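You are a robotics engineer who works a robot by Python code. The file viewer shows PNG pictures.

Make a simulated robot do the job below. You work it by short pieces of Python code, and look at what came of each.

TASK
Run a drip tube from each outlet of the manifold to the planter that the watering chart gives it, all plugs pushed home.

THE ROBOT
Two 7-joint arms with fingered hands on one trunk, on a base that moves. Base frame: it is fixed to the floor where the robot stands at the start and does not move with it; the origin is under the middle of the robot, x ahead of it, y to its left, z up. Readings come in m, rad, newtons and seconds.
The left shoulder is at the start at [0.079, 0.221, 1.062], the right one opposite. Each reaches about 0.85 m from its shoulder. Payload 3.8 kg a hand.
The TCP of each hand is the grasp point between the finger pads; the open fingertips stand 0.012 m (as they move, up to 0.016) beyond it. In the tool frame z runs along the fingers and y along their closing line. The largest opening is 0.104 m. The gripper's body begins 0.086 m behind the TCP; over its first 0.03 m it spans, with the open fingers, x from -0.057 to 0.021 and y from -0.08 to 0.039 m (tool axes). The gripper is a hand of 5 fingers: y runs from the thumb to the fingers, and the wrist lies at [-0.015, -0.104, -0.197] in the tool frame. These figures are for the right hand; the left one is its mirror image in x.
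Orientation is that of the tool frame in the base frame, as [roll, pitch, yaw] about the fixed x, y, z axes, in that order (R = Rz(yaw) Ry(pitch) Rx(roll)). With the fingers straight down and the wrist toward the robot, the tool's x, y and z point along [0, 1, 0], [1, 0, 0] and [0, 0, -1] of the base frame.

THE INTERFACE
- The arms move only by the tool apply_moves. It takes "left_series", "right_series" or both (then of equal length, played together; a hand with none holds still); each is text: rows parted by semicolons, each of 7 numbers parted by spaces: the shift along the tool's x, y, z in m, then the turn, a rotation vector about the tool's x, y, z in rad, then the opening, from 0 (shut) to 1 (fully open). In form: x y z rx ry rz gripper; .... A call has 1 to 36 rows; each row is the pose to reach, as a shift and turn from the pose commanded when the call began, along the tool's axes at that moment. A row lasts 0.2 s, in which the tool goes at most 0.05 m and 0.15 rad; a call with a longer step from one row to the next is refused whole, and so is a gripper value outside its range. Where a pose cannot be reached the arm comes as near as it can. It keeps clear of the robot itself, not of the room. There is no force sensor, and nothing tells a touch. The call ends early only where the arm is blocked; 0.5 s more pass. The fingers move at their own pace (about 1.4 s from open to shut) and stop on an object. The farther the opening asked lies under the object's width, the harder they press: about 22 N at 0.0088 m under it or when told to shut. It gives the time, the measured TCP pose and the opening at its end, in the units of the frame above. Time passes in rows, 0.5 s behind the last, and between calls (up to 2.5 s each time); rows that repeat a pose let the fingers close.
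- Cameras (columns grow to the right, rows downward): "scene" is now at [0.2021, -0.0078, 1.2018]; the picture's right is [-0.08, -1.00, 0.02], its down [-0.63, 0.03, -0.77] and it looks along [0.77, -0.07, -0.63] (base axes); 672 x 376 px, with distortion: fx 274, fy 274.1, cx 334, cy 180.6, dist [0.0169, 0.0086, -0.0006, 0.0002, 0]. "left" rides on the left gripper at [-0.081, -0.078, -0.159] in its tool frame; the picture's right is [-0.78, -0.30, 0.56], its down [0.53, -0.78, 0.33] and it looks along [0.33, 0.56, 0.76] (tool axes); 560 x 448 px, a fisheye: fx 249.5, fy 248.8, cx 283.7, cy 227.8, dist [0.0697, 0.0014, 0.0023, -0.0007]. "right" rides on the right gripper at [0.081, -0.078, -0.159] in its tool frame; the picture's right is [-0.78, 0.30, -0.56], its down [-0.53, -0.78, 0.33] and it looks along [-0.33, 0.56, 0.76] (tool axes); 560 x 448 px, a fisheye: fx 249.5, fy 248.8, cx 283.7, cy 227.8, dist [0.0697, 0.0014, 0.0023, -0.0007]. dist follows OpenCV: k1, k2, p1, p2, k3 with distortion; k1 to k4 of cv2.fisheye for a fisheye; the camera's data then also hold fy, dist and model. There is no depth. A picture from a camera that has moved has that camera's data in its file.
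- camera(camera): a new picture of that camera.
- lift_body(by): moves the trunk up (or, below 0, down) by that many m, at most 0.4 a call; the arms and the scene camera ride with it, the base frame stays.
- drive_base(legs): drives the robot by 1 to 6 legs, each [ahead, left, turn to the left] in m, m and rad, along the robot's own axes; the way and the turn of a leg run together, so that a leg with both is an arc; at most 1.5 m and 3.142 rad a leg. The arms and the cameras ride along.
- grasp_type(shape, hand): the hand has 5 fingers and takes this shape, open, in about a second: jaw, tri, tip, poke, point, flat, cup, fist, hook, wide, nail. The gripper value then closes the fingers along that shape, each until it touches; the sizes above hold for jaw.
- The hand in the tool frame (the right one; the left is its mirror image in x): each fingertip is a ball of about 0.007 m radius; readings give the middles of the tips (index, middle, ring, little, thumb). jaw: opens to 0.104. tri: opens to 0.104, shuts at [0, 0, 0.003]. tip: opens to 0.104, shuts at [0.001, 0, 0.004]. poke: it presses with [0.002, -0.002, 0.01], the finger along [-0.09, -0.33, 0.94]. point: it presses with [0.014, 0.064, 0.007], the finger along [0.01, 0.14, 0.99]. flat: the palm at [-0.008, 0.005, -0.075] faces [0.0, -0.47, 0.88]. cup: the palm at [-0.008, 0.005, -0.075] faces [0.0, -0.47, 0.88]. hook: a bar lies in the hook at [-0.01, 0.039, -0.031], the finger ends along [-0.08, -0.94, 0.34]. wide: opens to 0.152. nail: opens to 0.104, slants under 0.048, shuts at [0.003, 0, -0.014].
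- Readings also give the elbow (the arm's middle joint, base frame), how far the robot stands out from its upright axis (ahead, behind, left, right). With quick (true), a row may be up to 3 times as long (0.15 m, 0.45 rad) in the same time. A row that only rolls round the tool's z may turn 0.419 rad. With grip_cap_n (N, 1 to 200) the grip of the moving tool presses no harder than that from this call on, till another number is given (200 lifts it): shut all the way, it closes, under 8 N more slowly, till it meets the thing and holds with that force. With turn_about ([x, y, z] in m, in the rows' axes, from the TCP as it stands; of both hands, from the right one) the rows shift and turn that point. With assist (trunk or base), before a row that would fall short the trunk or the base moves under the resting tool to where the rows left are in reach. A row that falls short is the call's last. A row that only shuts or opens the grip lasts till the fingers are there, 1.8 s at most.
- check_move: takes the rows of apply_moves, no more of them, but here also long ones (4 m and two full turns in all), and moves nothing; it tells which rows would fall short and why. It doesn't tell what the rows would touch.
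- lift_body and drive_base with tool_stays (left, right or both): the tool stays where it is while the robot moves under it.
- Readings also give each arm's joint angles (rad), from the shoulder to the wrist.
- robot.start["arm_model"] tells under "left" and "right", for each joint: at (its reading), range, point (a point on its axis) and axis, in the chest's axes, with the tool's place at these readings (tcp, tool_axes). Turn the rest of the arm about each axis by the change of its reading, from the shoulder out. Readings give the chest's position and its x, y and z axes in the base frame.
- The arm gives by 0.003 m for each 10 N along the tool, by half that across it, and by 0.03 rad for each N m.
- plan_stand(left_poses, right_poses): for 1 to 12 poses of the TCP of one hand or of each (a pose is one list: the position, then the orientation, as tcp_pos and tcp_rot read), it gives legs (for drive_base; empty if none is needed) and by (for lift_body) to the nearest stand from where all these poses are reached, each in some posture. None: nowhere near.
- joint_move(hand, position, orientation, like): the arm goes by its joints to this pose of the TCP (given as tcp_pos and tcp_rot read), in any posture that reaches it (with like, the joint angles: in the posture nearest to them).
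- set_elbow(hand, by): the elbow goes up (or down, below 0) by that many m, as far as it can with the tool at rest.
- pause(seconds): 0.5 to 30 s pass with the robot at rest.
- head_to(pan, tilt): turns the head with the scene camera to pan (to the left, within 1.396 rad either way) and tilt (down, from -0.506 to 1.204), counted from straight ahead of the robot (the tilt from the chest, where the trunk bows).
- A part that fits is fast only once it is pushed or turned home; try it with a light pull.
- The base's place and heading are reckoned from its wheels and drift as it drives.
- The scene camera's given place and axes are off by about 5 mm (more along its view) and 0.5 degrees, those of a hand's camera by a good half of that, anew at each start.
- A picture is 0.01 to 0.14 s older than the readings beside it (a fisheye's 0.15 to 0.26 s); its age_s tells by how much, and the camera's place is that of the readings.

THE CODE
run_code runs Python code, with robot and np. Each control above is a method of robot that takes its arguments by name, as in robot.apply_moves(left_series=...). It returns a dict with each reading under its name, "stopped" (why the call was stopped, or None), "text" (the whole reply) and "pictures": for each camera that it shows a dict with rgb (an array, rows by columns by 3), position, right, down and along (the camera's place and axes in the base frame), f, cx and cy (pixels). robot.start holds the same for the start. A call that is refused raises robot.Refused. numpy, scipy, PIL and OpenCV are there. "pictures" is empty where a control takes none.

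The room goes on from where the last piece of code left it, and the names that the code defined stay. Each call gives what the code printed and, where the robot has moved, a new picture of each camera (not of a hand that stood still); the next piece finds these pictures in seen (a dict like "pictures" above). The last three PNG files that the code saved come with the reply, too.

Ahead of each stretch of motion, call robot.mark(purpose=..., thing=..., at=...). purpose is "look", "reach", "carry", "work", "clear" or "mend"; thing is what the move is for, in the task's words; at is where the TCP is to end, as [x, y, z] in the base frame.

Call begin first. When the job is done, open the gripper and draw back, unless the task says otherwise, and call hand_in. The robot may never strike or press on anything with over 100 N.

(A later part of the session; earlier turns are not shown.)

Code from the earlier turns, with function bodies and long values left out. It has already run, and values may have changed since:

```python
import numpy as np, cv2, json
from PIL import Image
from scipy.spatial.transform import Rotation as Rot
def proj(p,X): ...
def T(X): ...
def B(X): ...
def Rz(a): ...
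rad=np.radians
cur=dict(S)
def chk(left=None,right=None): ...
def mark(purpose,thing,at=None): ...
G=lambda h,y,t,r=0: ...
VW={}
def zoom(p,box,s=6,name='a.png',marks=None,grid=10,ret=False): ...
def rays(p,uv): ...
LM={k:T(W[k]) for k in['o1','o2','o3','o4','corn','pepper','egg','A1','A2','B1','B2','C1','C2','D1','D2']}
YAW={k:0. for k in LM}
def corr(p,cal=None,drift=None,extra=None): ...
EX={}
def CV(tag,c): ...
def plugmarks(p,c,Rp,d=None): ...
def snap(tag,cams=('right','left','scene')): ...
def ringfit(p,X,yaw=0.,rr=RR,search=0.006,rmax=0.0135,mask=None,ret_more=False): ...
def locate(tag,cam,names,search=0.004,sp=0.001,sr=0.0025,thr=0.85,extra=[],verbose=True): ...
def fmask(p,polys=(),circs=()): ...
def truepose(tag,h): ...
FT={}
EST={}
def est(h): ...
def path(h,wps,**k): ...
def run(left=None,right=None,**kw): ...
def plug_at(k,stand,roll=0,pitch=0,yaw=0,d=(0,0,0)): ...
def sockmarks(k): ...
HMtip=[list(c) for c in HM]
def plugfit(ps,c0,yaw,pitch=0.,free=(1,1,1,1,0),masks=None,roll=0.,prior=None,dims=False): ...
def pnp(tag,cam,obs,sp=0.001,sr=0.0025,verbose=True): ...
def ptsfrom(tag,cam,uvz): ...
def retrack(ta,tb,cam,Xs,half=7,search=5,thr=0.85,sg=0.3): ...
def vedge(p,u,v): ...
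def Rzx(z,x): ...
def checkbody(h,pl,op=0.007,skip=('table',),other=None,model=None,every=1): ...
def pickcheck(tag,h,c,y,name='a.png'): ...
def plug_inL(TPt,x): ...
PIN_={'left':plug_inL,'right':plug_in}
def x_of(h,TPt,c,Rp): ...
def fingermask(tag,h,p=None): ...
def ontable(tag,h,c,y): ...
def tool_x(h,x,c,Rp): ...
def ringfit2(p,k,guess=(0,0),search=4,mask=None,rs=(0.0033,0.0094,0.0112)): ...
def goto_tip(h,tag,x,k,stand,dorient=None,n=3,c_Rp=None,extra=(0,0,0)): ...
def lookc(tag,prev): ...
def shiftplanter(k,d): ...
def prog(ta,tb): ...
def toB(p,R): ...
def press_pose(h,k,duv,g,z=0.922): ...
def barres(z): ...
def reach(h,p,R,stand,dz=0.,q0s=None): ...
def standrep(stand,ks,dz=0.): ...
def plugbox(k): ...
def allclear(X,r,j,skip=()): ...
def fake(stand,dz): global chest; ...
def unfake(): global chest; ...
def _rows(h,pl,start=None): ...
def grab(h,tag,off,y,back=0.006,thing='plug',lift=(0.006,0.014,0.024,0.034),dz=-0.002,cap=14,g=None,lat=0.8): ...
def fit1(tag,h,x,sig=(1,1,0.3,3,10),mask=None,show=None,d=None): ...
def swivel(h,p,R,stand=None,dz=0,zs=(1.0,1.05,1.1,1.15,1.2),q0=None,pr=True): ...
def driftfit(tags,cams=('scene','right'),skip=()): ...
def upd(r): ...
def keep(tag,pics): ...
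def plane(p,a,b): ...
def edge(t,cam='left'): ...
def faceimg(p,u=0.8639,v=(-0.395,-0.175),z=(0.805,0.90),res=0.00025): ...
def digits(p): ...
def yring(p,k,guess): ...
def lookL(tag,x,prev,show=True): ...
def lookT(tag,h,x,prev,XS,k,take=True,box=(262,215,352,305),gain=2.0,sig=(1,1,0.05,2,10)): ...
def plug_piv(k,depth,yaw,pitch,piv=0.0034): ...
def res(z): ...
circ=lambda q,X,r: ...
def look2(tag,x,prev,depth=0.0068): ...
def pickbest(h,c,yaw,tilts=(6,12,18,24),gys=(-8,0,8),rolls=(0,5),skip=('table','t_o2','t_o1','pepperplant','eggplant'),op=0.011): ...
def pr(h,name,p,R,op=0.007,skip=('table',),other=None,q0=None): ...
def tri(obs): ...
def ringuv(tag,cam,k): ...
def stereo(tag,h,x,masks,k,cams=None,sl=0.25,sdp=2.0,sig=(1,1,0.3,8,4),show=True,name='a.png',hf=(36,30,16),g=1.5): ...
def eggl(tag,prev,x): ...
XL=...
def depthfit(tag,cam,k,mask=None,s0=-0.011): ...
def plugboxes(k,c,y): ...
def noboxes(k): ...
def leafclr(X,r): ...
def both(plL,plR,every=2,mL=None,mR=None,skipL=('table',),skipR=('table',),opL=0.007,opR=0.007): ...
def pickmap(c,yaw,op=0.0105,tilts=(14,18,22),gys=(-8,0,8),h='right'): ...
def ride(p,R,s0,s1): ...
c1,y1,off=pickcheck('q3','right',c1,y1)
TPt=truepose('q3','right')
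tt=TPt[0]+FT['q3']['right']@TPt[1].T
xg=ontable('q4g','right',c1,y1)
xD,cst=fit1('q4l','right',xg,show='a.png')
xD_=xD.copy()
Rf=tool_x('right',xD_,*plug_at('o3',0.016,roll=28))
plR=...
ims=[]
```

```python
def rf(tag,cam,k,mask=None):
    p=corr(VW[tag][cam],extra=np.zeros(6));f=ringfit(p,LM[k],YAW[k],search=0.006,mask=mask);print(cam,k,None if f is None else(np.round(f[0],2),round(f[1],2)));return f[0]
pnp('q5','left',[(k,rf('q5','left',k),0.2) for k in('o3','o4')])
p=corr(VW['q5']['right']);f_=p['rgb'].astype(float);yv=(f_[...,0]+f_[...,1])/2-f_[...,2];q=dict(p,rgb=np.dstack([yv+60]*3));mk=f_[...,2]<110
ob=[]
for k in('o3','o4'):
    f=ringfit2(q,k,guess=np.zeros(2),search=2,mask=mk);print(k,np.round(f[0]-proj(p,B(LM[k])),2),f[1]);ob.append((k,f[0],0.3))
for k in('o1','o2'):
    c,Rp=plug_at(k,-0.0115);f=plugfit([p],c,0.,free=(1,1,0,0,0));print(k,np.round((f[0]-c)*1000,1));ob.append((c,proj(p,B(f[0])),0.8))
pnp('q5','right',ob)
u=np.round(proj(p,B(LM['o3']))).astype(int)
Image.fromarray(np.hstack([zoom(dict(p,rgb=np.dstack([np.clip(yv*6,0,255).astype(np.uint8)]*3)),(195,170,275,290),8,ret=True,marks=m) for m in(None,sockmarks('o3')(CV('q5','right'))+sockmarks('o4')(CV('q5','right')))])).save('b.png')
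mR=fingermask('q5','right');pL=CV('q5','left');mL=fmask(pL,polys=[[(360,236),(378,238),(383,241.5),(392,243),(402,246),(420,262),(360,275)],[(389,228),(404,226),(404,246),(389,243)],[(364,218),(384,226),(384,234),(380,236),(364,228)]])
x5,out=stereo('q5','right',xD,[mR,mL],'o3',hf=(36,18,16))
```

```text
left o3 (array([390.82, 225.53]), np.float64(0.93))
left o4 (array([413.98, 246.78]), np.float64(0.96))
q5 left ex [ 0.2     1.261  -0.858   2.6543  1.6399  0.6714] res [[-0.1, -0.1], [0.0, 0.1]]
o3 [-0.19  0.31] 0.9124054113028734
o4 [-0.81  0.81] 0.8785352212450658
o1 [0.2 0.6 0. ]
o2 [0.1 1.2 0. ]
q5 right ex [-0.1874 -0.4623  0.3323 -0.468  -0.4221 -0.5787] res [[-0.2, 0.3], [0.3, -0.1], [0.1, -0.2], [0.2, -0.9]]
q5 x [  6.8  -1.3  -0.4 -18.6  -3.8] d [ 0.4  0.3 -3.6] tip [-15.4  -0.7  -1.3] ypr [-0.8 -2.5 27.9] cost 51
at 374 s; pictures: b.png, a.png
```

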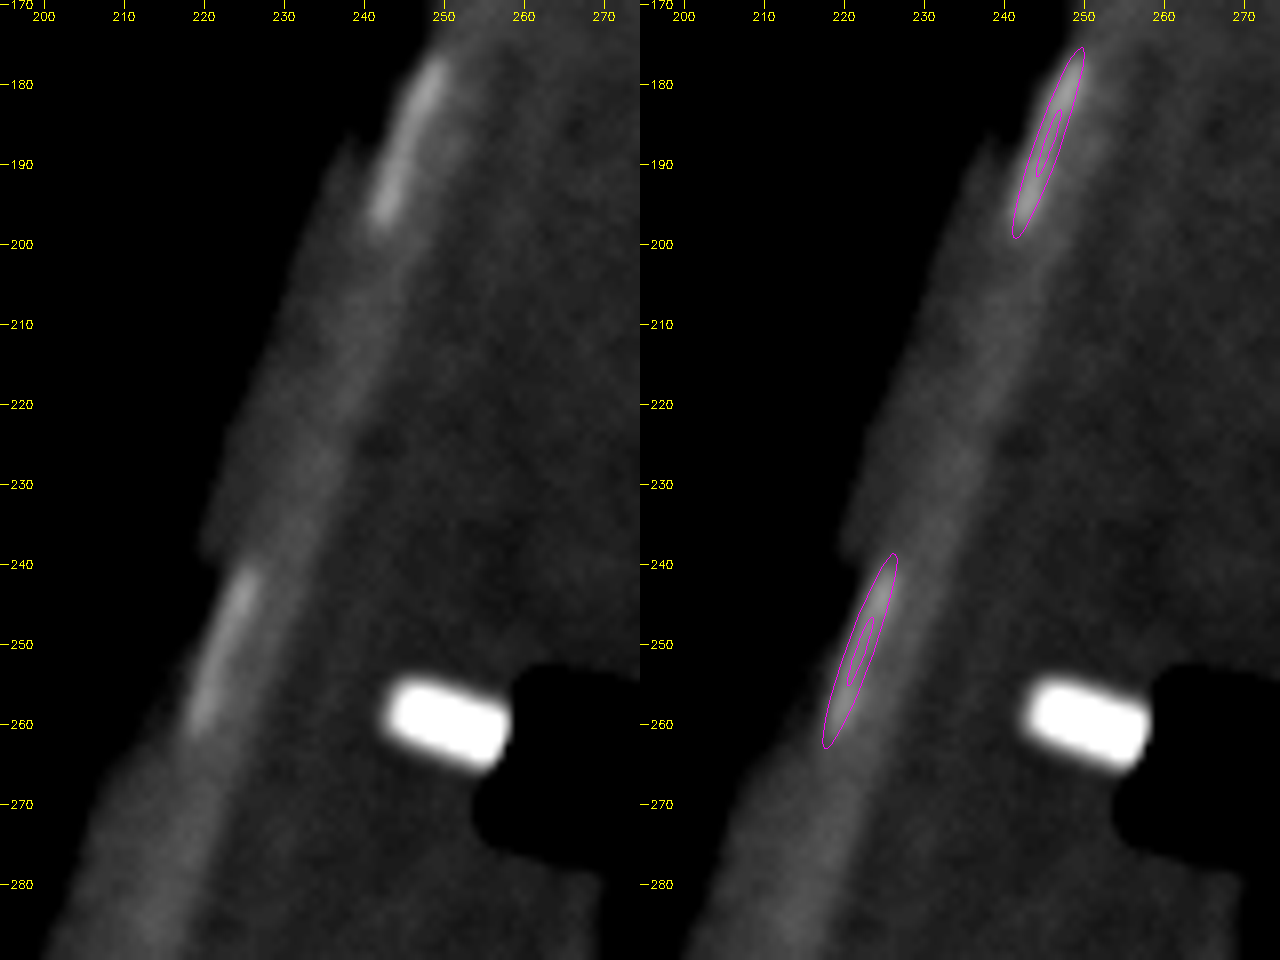

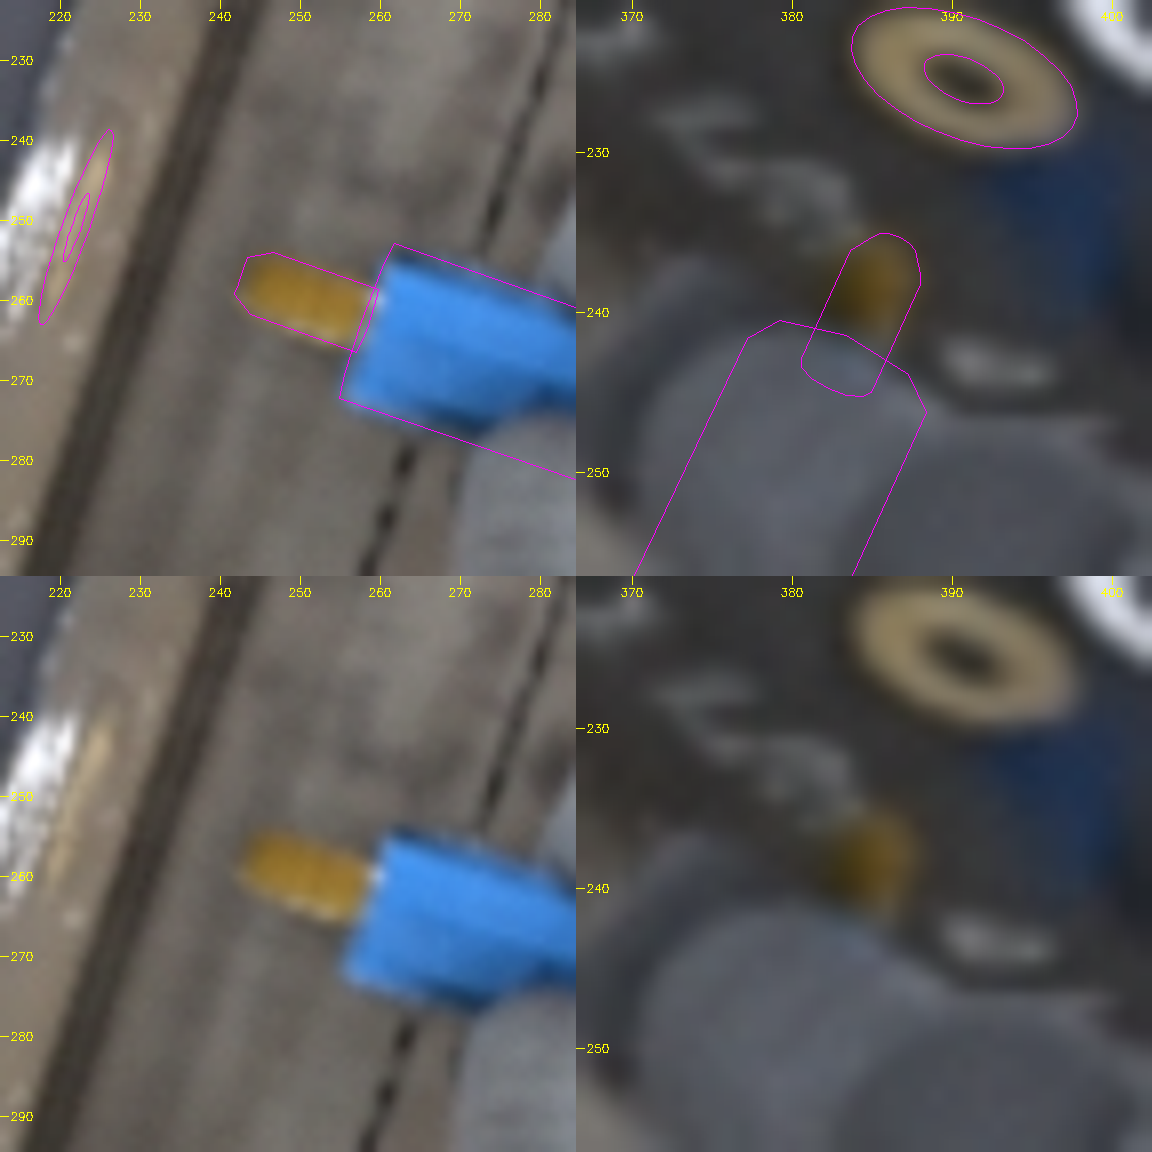

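```python
def mirrored(c,Rp,k,back=0.0005):
    n=np.array([1,-0.0053,0]);o=LM[k]+n*back;M=np.eye(3)-2*np.outer(n,n);return o+M@(c-o),M@Rp@np.diag([1,-1,1.])
pL=CV('q5','left');q=dict(pL,rgb=np.clip(pL['rgb']*2.6,0,255).astype(np.uint8))
Image.fromarray(np.hstack([zoom(q,(372,192,412,248),16,ret=True,marks=m) for m in(None,plugmarks(pL,*out)+plugmarks(pL,*mirrored(*out,'o3')))])).save('a.png')
```

```text
at 374 s; pictures: a.png
```

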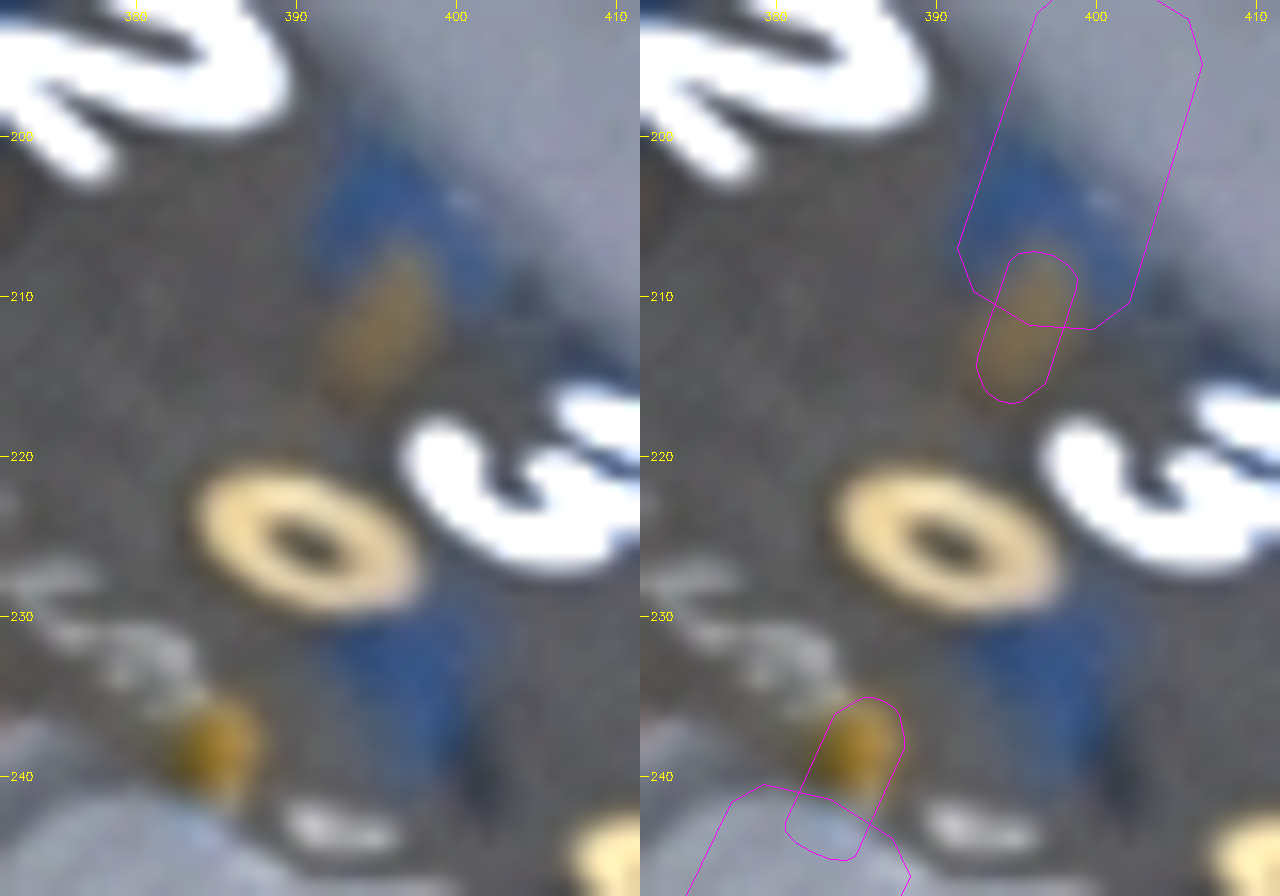

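```python
pl=goto_tip('right','q5',x5,'o3',0.003,dorient=(0.5,1.0),n=4,c_Rp=out)
mark('carry','drip tube plug to outlet 3',pl[-1][0])
run(right=pl)
XS=ptsfrom('q5','right',[((260,123),0.897),((155,91),0.897),((158,434),0.897),((138,262),0.91),((236,328),0.854),((217,382),0.854),((335,68),0.805),((370,155),0.8016),((432,98),0.925)])
def manl(tag,prev,x,k,polysL,fL=18):
    snap(tag);FT[tag]={a:np.array(cur[a+'_fingertips']) for a in('left','right')}
    pnp(tag,'right',retrack(prev,tag,'right',XS,half=6,thr=0.8),sp=0.002,sr=0.004)
    pnp(tag,'left',retrack(L0,tag,'left',XL,half=6,thr=0.8),sp=0.002,sr=0.004)
    ims=[]
    for cam,f_ in(('right',45),('left',25)):
        p=CV(tag,cam);u=np.round(proj(p,B(LM[k]-[0.008,0,0]))).astype(int)
        ims.append(zoom(dict(p,rgb=np.clip(p['rgb']*1.8,0,255).astype(np.uint8)),(u[0]-f_,u[1]-f_,u[0]+f_,u[1]+f_),900//(2*f_),ret=True))
    Image.fromarray(np.hstack(ims)).save('b.png')
    x,cst=fit1(tag,'right',x);c,Rp=PIN_['right'](truepose(tag,'right'),x)
    print('x',np.round(x,1),'own tip',np.round(Rz(YAW[k]).T@(c+0.025*Rp[:,0]-LM[k])*1000,1),np.round(np.degrees(Rot.from_matrix(Rz(YAW[k]).T@Rp).as_euler('ZYX')),1))
    return x
L0='q5';pL=CV('q5','left')
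def onface(p,uv):
    o=T(p['position']);d=T(rays(p,np.array([uv],float))[0]);return o+d*(0.864-o[0])/d[0]
XL=[onface(pL,uv) for uv in((346,168),(378,197),(408,223))]+[np.array([0.85,-0.2097,0.854]),np.array([0.85,-0.2595,0.854])]+ptsfrom('q5','left',[((424,171),0.91)])
x6=manl('q6','q5',x5,'o3',None)
```

```text
right t=375.7 p=[ 0.8317 -0.3038  0.8424] gap=0.0071 q=[0.764, 0.147, -0.553, 1.154, 0.157, -1.625, 2.391] err=[ 1.2348  1.0423 -0.0106] rerr=[ 0.0032 -0.004   0.0006]
  tips [0.0046, 0.01, -0.0144] [0.0022, -0.0128, -0.0153]
lost [ 0.9382 -0.3924  0.897 ] 0.51
q6 right ex [-2.1469 -0.3124  0.3409 -1.5271 -2.9244 -1.0412] res [[-0.2, -0.4], [0.9, -0.1], [-0.2, -0.1], [-0.5, 0.2], [0.2, -0.0], [0.5, 0.9], [-0.5, -0.4], [0.3, 0.2]]
q6 left ex [ 0.4833  1.3434 -1.1442  2.0363  1.9867  0.5121] res [[-0.1, -0.0], [-0.1, -0.0], [0.1, 0.0], [-0.0, 0.1], [0.0, -0.1], [-0.0, 0.1]]
x [  6.2  -1.6  -0.4 -20.1  -5.3] own tip [-3.7  1.7  3.5] [ 1.8 -1.  28.1]
at 377 s; pictures: scene, right, b.png
```

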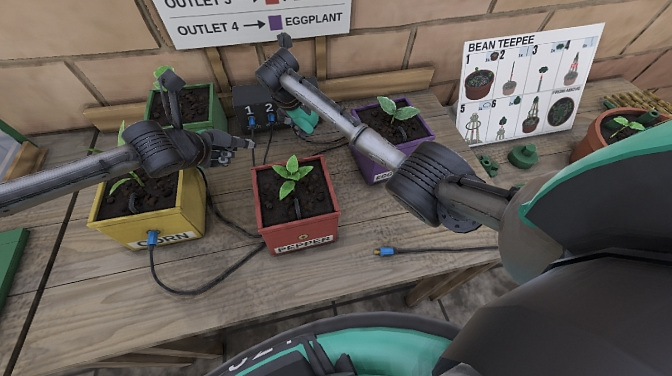

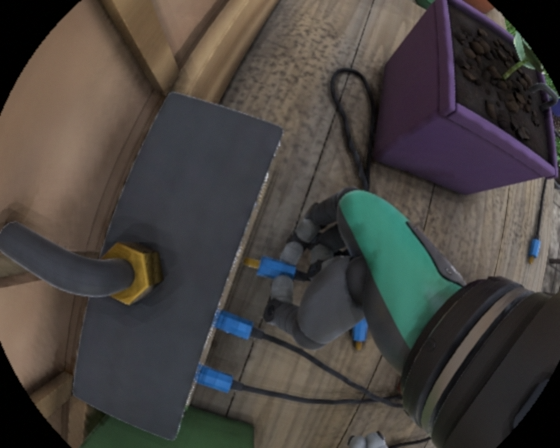

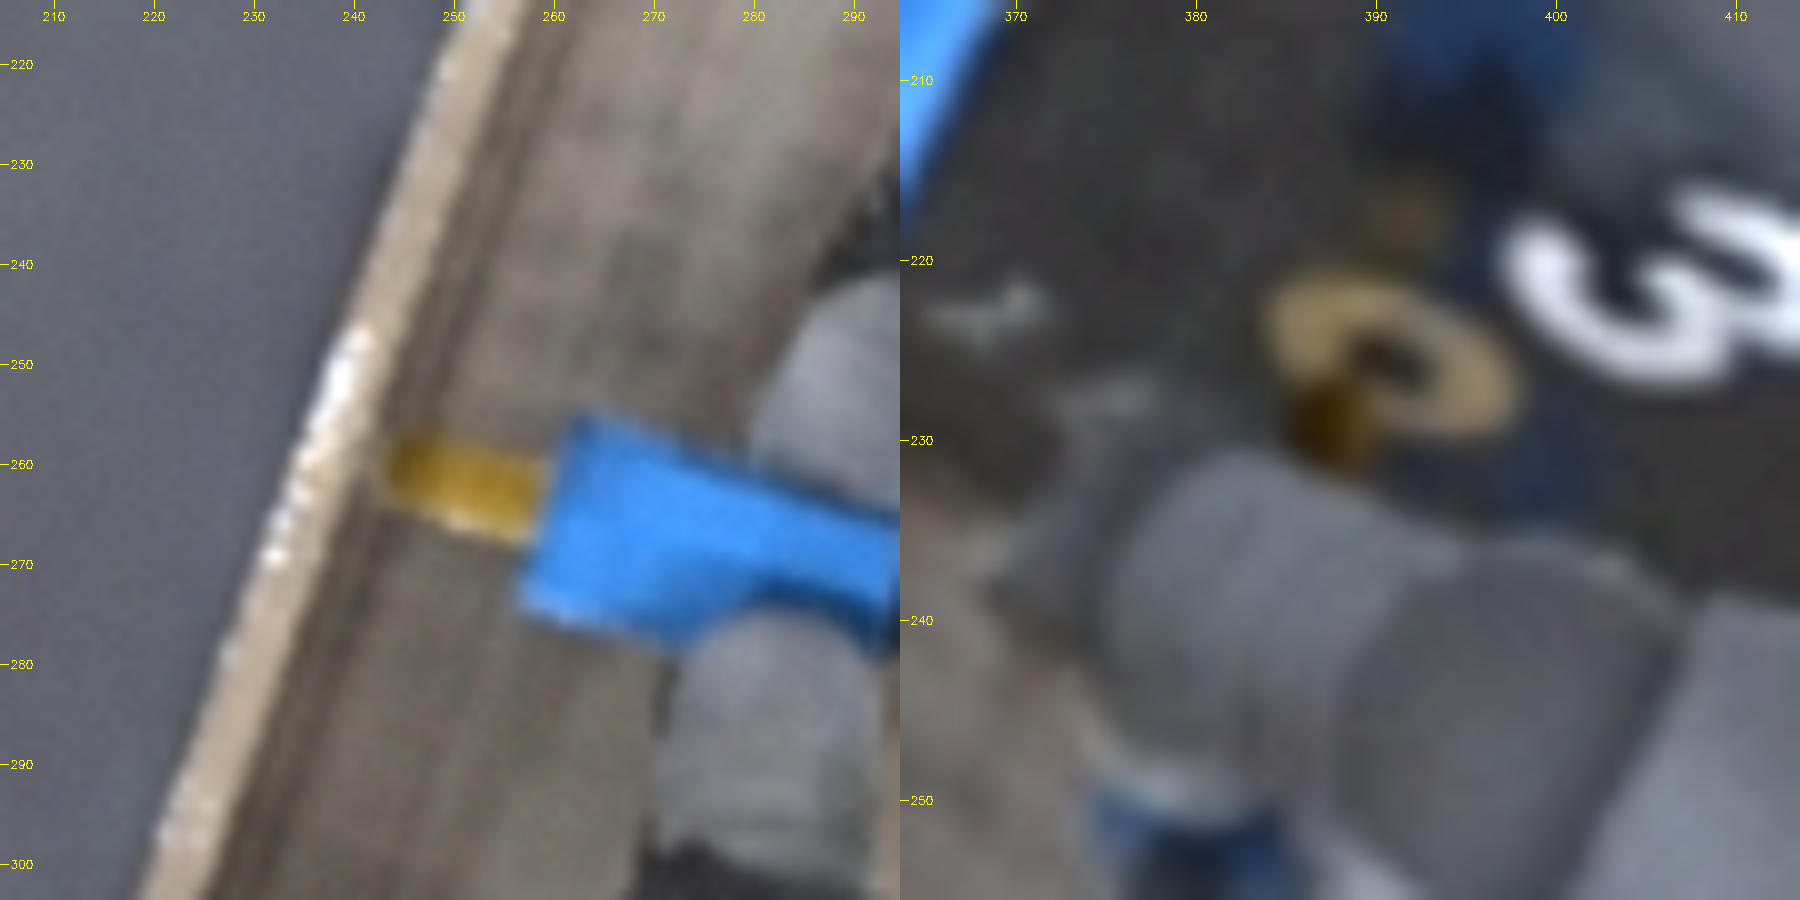

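```python
p0,R0=est('right');c,Rp=PIN_['right']((p0,R0),x6);tip=c+0.025*Rp[:,0];Rw=Rz(rad(-1.0));p1=tip+[0.0015,-0.0019,0]+Rw@(p0-tip)
run(right=[((p0+p1)/2+[0,-0.0005,0],Rw@R0,0),(p1,Rw@R0,0)])
x7=manl('q7','q6',x6,'o3',None)
```

```text
right t=379.6 p=[ 0.8331 -0.3063  0.8422] gap=0.0071 q=[0.768, 0.143, -0.548, 1.145, 0.154, -1.627, 2.403] err=[ 1.0155 -0.0754 -0.2106] rerr=[ 0.0029 -0.0009  0.0028]
  tips [0.0046, 0.01, -0.0144] [0.0022, -0.0128, -0.0153]
lost [ 0.8642 -0.1799  0.897 ] 0.73
q7 right ex [-0.9225 -0.7191 -1.3608 -0.7085 -1.6665 -2.843 ] res [[-0.3, 0.4], [-0.0, -0.3], [0.1, -0.4], [0.2, 0.1], [-0.0, 0.1], [-0.3, 0.0], [0.2, -0.3], [0.2, 0.3]]
q7 left ex [ 0.5466  1.3085 -1.0625  1.7514  2.5698  0.8433] res [[0.0, -0.1], [-0.1, -0.0], [0.1, 0.0], [-0.0, 0.0], [0.0, 0.2], [-0.1, -0.0]]
x [  6.2  -1.5  -0.3 -20.3  -6. ] own tip [-2.5 -0.6  3.3] [ 1.4 -1.1 28.1]
at 381 s; pictures: scene, b.png
```

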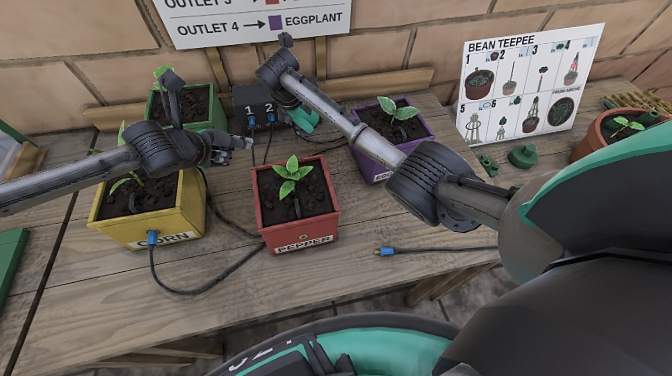

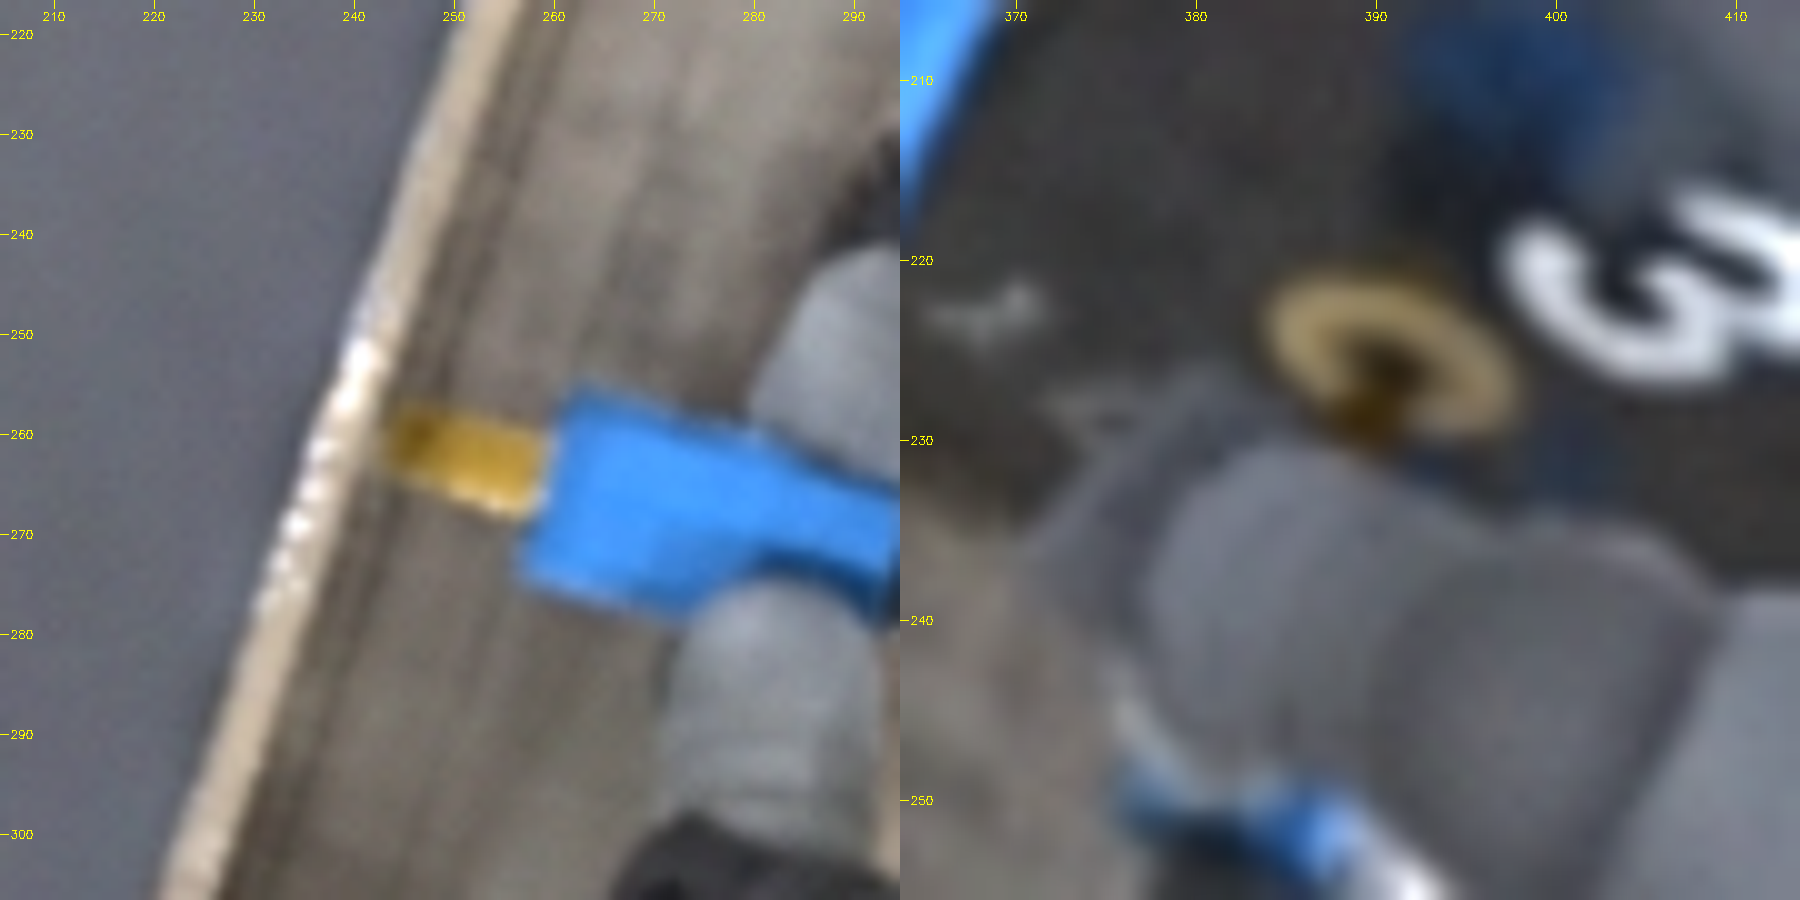

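```python
ax=np.array([1.,0,0]);p0,R0=est('right')
mark('work','drip tube plug into outlet 3',p0+ax*0.010)
run(right=[(p0+[0,0.0002,0.0002]+ax*d,R0,0) for d in(0.0025,0.005,0.0075,0.010)])
x8=manl('q8','q7',x7,'o3',None)
```

```text
right t=382.3 p=[ 0.8378 -0.3066  0.8435] gap=0.0076 q=[0.792, 0.131, -0.546, 1.098, 0.154, -1.613, 2.396] err=[-4.2568 -0.5896  0.8894] rerr=[0.0034 0.0011 0.0008]
  tips [0.0031, 0.0103, -0.0144] [0.0022, -0.0128, -0.0153]
q8 right ex [-2.0591 -0.8952 -0.2761  1.0688 -1.8578 -6.3489] res [[0.6, 0.5], [0.4, 0.2], [-0.2, 1.5], [-0.2, 0.0], [-0.3, -0.8], [-0.1, -0.4], [-0.0, -0.4], [-0.1, 0.1], [-0.1, -0.2]]
q8 left ex [1.101  1.5211 0.0544 0.4505 1.5018 0.8409] res [[0.0, -0.1], [-0.0, -0.1], [0.1, 0.0], [-0.3, 0.1], [0.2, 0.1], [-0.1, -0.0]]
x [  4.5  -0.9  -0.3 -21.3  -3.7] own tip [ 0.5 -1.9  2.6] [-0.4  0.9 28.2]
at 383 s; pictures: scene, right, b.png
```

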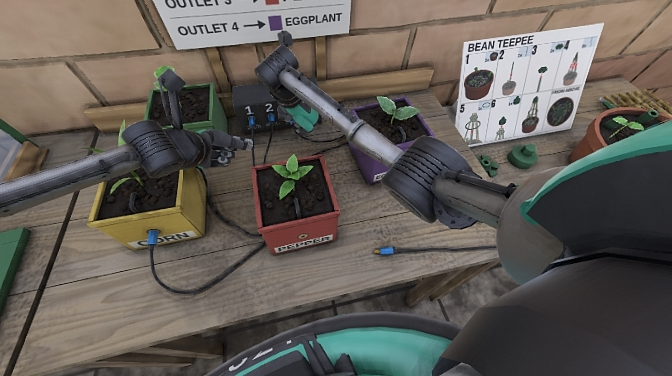

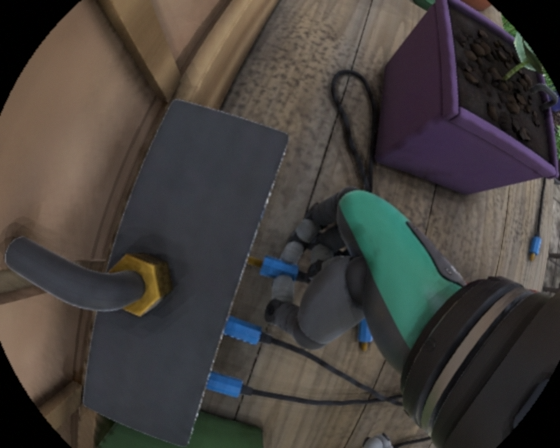

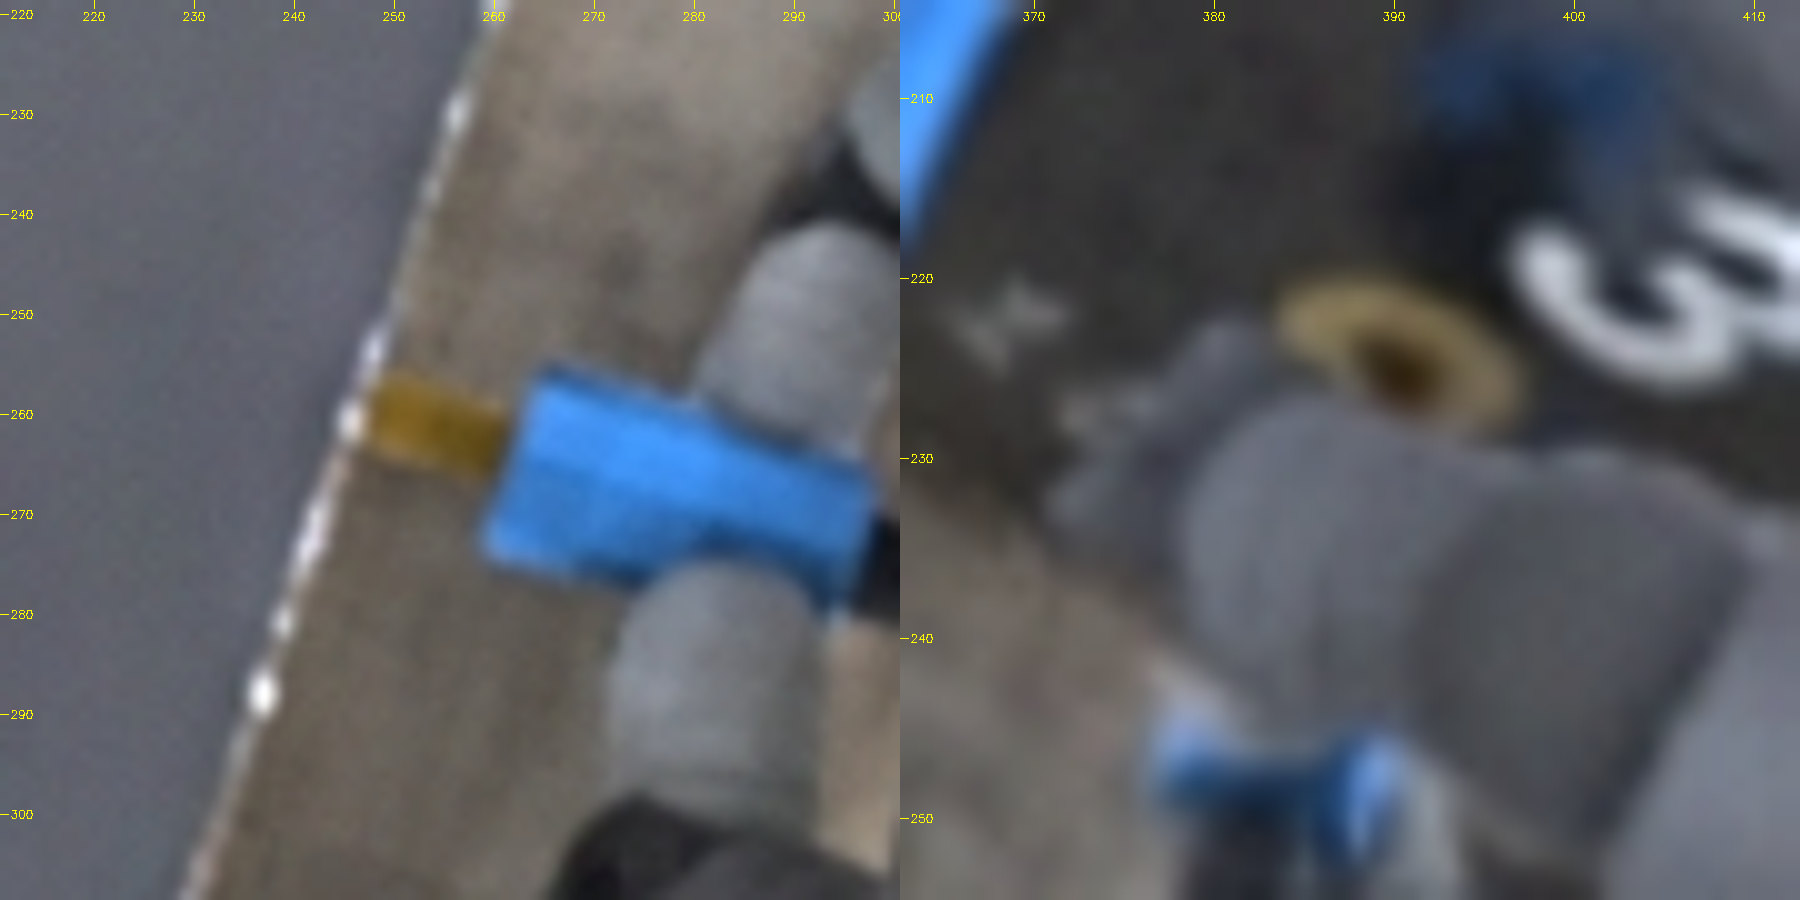

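```python
for t in('q5','q6','q7','q8'):
    p=CV(t,'right');s=t
    for k in('o1','o2'):
        c,Rp=plug_at(k,-0.0115);mk=np.ones((448,560),np.uint8);e=proj(p,B(np.array([[0.861,-0.17,0.897],[0.861,-0.4,0.897],[0.93,-0.4,0.897],[0.93,-0.17,0.897]])));mk=fmask(p,polys=[e])
        f=plugfit([p],c,0.,free=(1,1,0,0,0),masks=[mk]);s+=' %s %s'%(k,np.round((f[0]-c)*1000,2)[:2])
    x_={'q5':x5,'q6':x6,'q7':x7,'q8':x8}[t];c,Rp=PIN_['right'](truepose(t,'right'),x_)
    print(s,'tip',np.round((c+0.025*Rp[:,0]-LM['o3'])*1000,1),'hand',np.round(truepose(t,'right')[0]*1000,1))
ims=[]
for t in('q5','q7','q8'):
    p=CV(t,'left');u=proj(p,B(LM['o3']));M=np.array([[24,0,300-24*u[0]],[0,24,250-24*u[1]]],float)
    im=cv2.warpAffine(np.clip(p['rgb']*2.2,0,255).astype(np.uint8),M,(600,600),flags=cv2.INTER_LANCZOS4)
    for m in sockmarks('o3')(p): cv2.polylines(im,[np.round(m@M[:,:2].T+M[:,2]).astype(np.int32)],False,(255,0,255),1)
    ims.append(im)
Image.fromarray(np.hstack(ims)).save('a.png')
for d in np.eye(3): print(d,proj(p,B(LM['o3']+d*0.001))-u)
```

```text
q5 o1 [-0.25  0.25] o2 [-0.25  0.82] tip [-15.8  -1.    2.3] hand [ 818.4 -305.2  840.5]
q6 o1 [0.56 0.33] o2 [0.16 0.94] tip [-3.7  1.7  3.5] hand [ 830.8 -304.2  842.4]
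q7 o1 [0.55 0.44] o2 [0.21 1.  ] tip [-2.5 -0.6  3.3] hand [ 832.1 -306.3  842.3]
q8 o1 [0.62 0.88] o2 [0.19 1.4 ] tip [ 0.5 -1.9  2.6] hand [ 836.8 -306.1  843. ]
[1. 0. 0.] [ 0.2451 -0.6367]
[0. 1. 0.] [-0.5067 -0.4518]
[0. 0. 1.] [ 0.5555 -0.1293]
at 383 s; pictures: a.png
```

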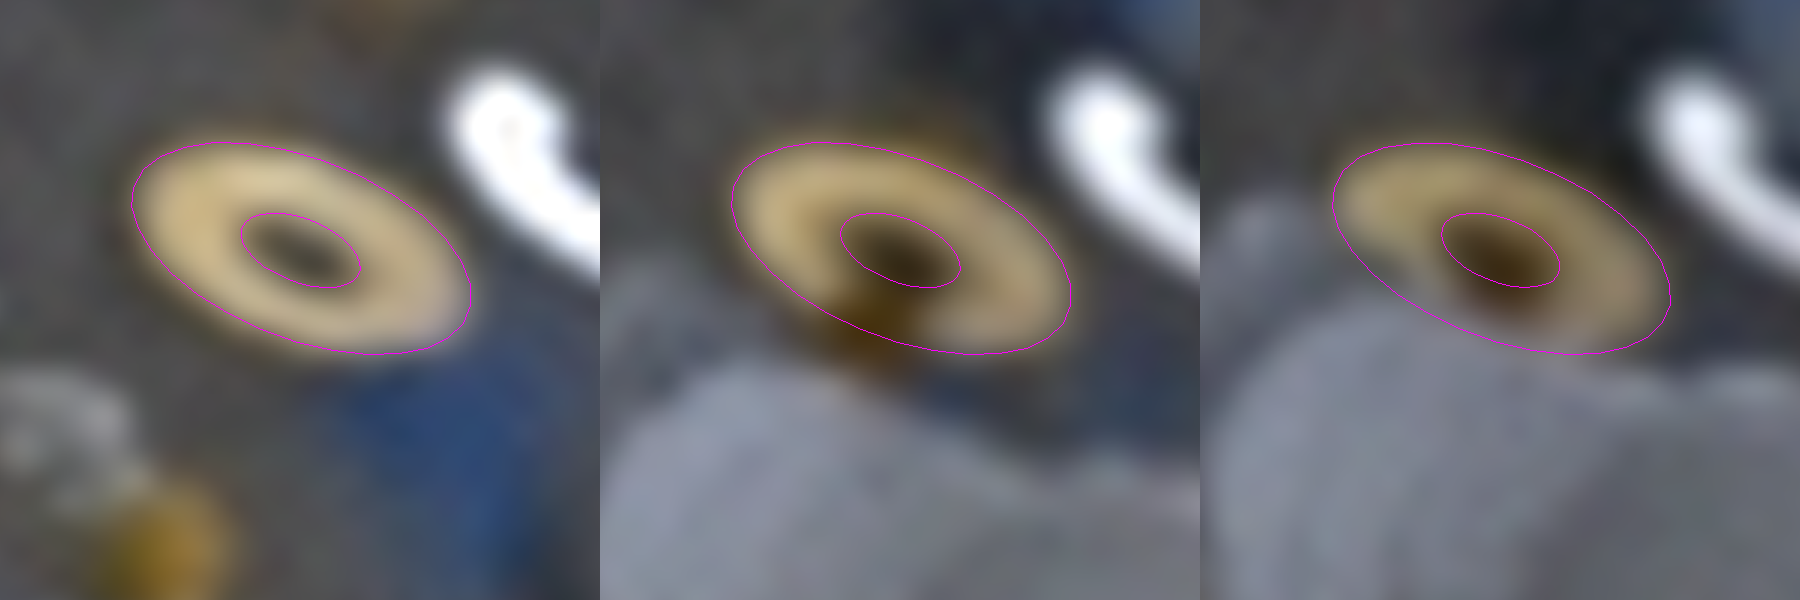

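```python
p0,R0=est('right');p1=p0+[-0.0085,0.0012,0.0008]
mark('mend','drip tube plug into outlet 3',p1)
run(right=[(p0+[-0.005,0,0],R0,0),(p1,R0,0)])
def chain(t,x_,k='o3',refs=(('o1',0.25),('o2',0.82))):
    p=CV(t,'right');o=[]
    for kk,v0 in refs:
        c,Rp=plug_at(kk,-0.0115);e=proj(p,B(np.array([[0.861,-0.17,0.897],[0.861,-0.4,0.897],[0.93,-0.4,0.897],[0.93,-0.17,0.897]])));mk=fmask(p,polys=[e])
        f=plugfit([p],c,0.,free=(1,1,0,0,0),masks=[mk]);o.append((f[0]-c)[1]*1000-v0)
    c,Rp=PIN_['right'](truepose(t,'right'),x_);tip=(c+0.025*Rp[:,0]-LM[k])*1000;print(t,'drift',np.round(o,2),'tip',np.round(tip-[0,np.mean(o),0],1),'hand',np.round(truepose(t,'right')[0]*1000,1))
def ringviews(ts,k,name='a.png',g=2.2):
    ims=[]
    for t in ts:
        p=CV(t,'left');u=proj(p,B(LM[k]));M=np.array([[24,0,300-24*u[0]],[0,24,300-24*u[1]]],float)
        im=cv2.warpAffine(np.clip(p['rgb']*g,0,255).astype(np.uint8),M,(600,650),flags=cv2.INTER_LANCZOS4)
        for m in sockmarks(k)(p)[:1]+plugmarks(p,*plug_at(k,0.0))[1:]+[proj(p,B(LM[k]+np.array([[0.016,0,0],[-0.016,0,0]])@Rz(YAW[k]).T))]: cv2.polylines(im,[np.round(m@M[:,:2].T+M[:,2]).astype(np.int32)],False,(255,0,255),1)
        ims.append(im)
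    Image.fromarray(np.hstack(ims)).save(name)
x9=manl('q9','q7',x7,'o3',None);chain('q7',x7);chain('q9',x9);ringviews(['q6','q7','q9'],'o3')
```

```text
right t=384.6 p=[ 0.8334 -0.3029  0.8444] gap=0.0074 q=[0.775, 0.136, -0.546, 1.133, 0.148, -1.625, 2.402] err=[-0.1256  1.9189  0.9894] rerr=[ 0.0036 -0.0021  0.0021]
  tips [0.0042, 0.0111, -0.0133] [0.0029, -0.0123, -0.0153]
q9 right ex [-1.0783  0.1422 -0.0738 -2.2108 -2.7171 -3.8925] res [[1.0, 0.5], [-0.2, -0.1], [0.5, -1.8], [-0.6, -0.1], [-0.1, -0.2], [-0.1, 0.6], [-0.0, 0.1], [-0.3, 0.1], [0.2, -0.2]]
q9 left ex [ 0.4643  0.4823 -0.6518  1.6851  1.8529  0.9105] res [[-0.1, -0.1], [0.1, 0.1], [0.1, -0.0], [-0.0, 0.2], [0.0, -0.0], [-0.2, -0.0]]
x [  6.3  -1.4  -0.4 -19.3  -2.4] own tip [-0.8 -0.7  3.6] [-2.1 -0.3 28. ]
q7 drift [0.19 0.18] tip [-2.5 -0.8  3.3] hand [ 832.1 -306.3  842.3]
q9 drift [-0.11  0.06] tip [-0.8 -0.6  3.6] hand [ 833.7 -304.3  843. ]
at 386 s; pictures: scene, right, b.png, a.png
```

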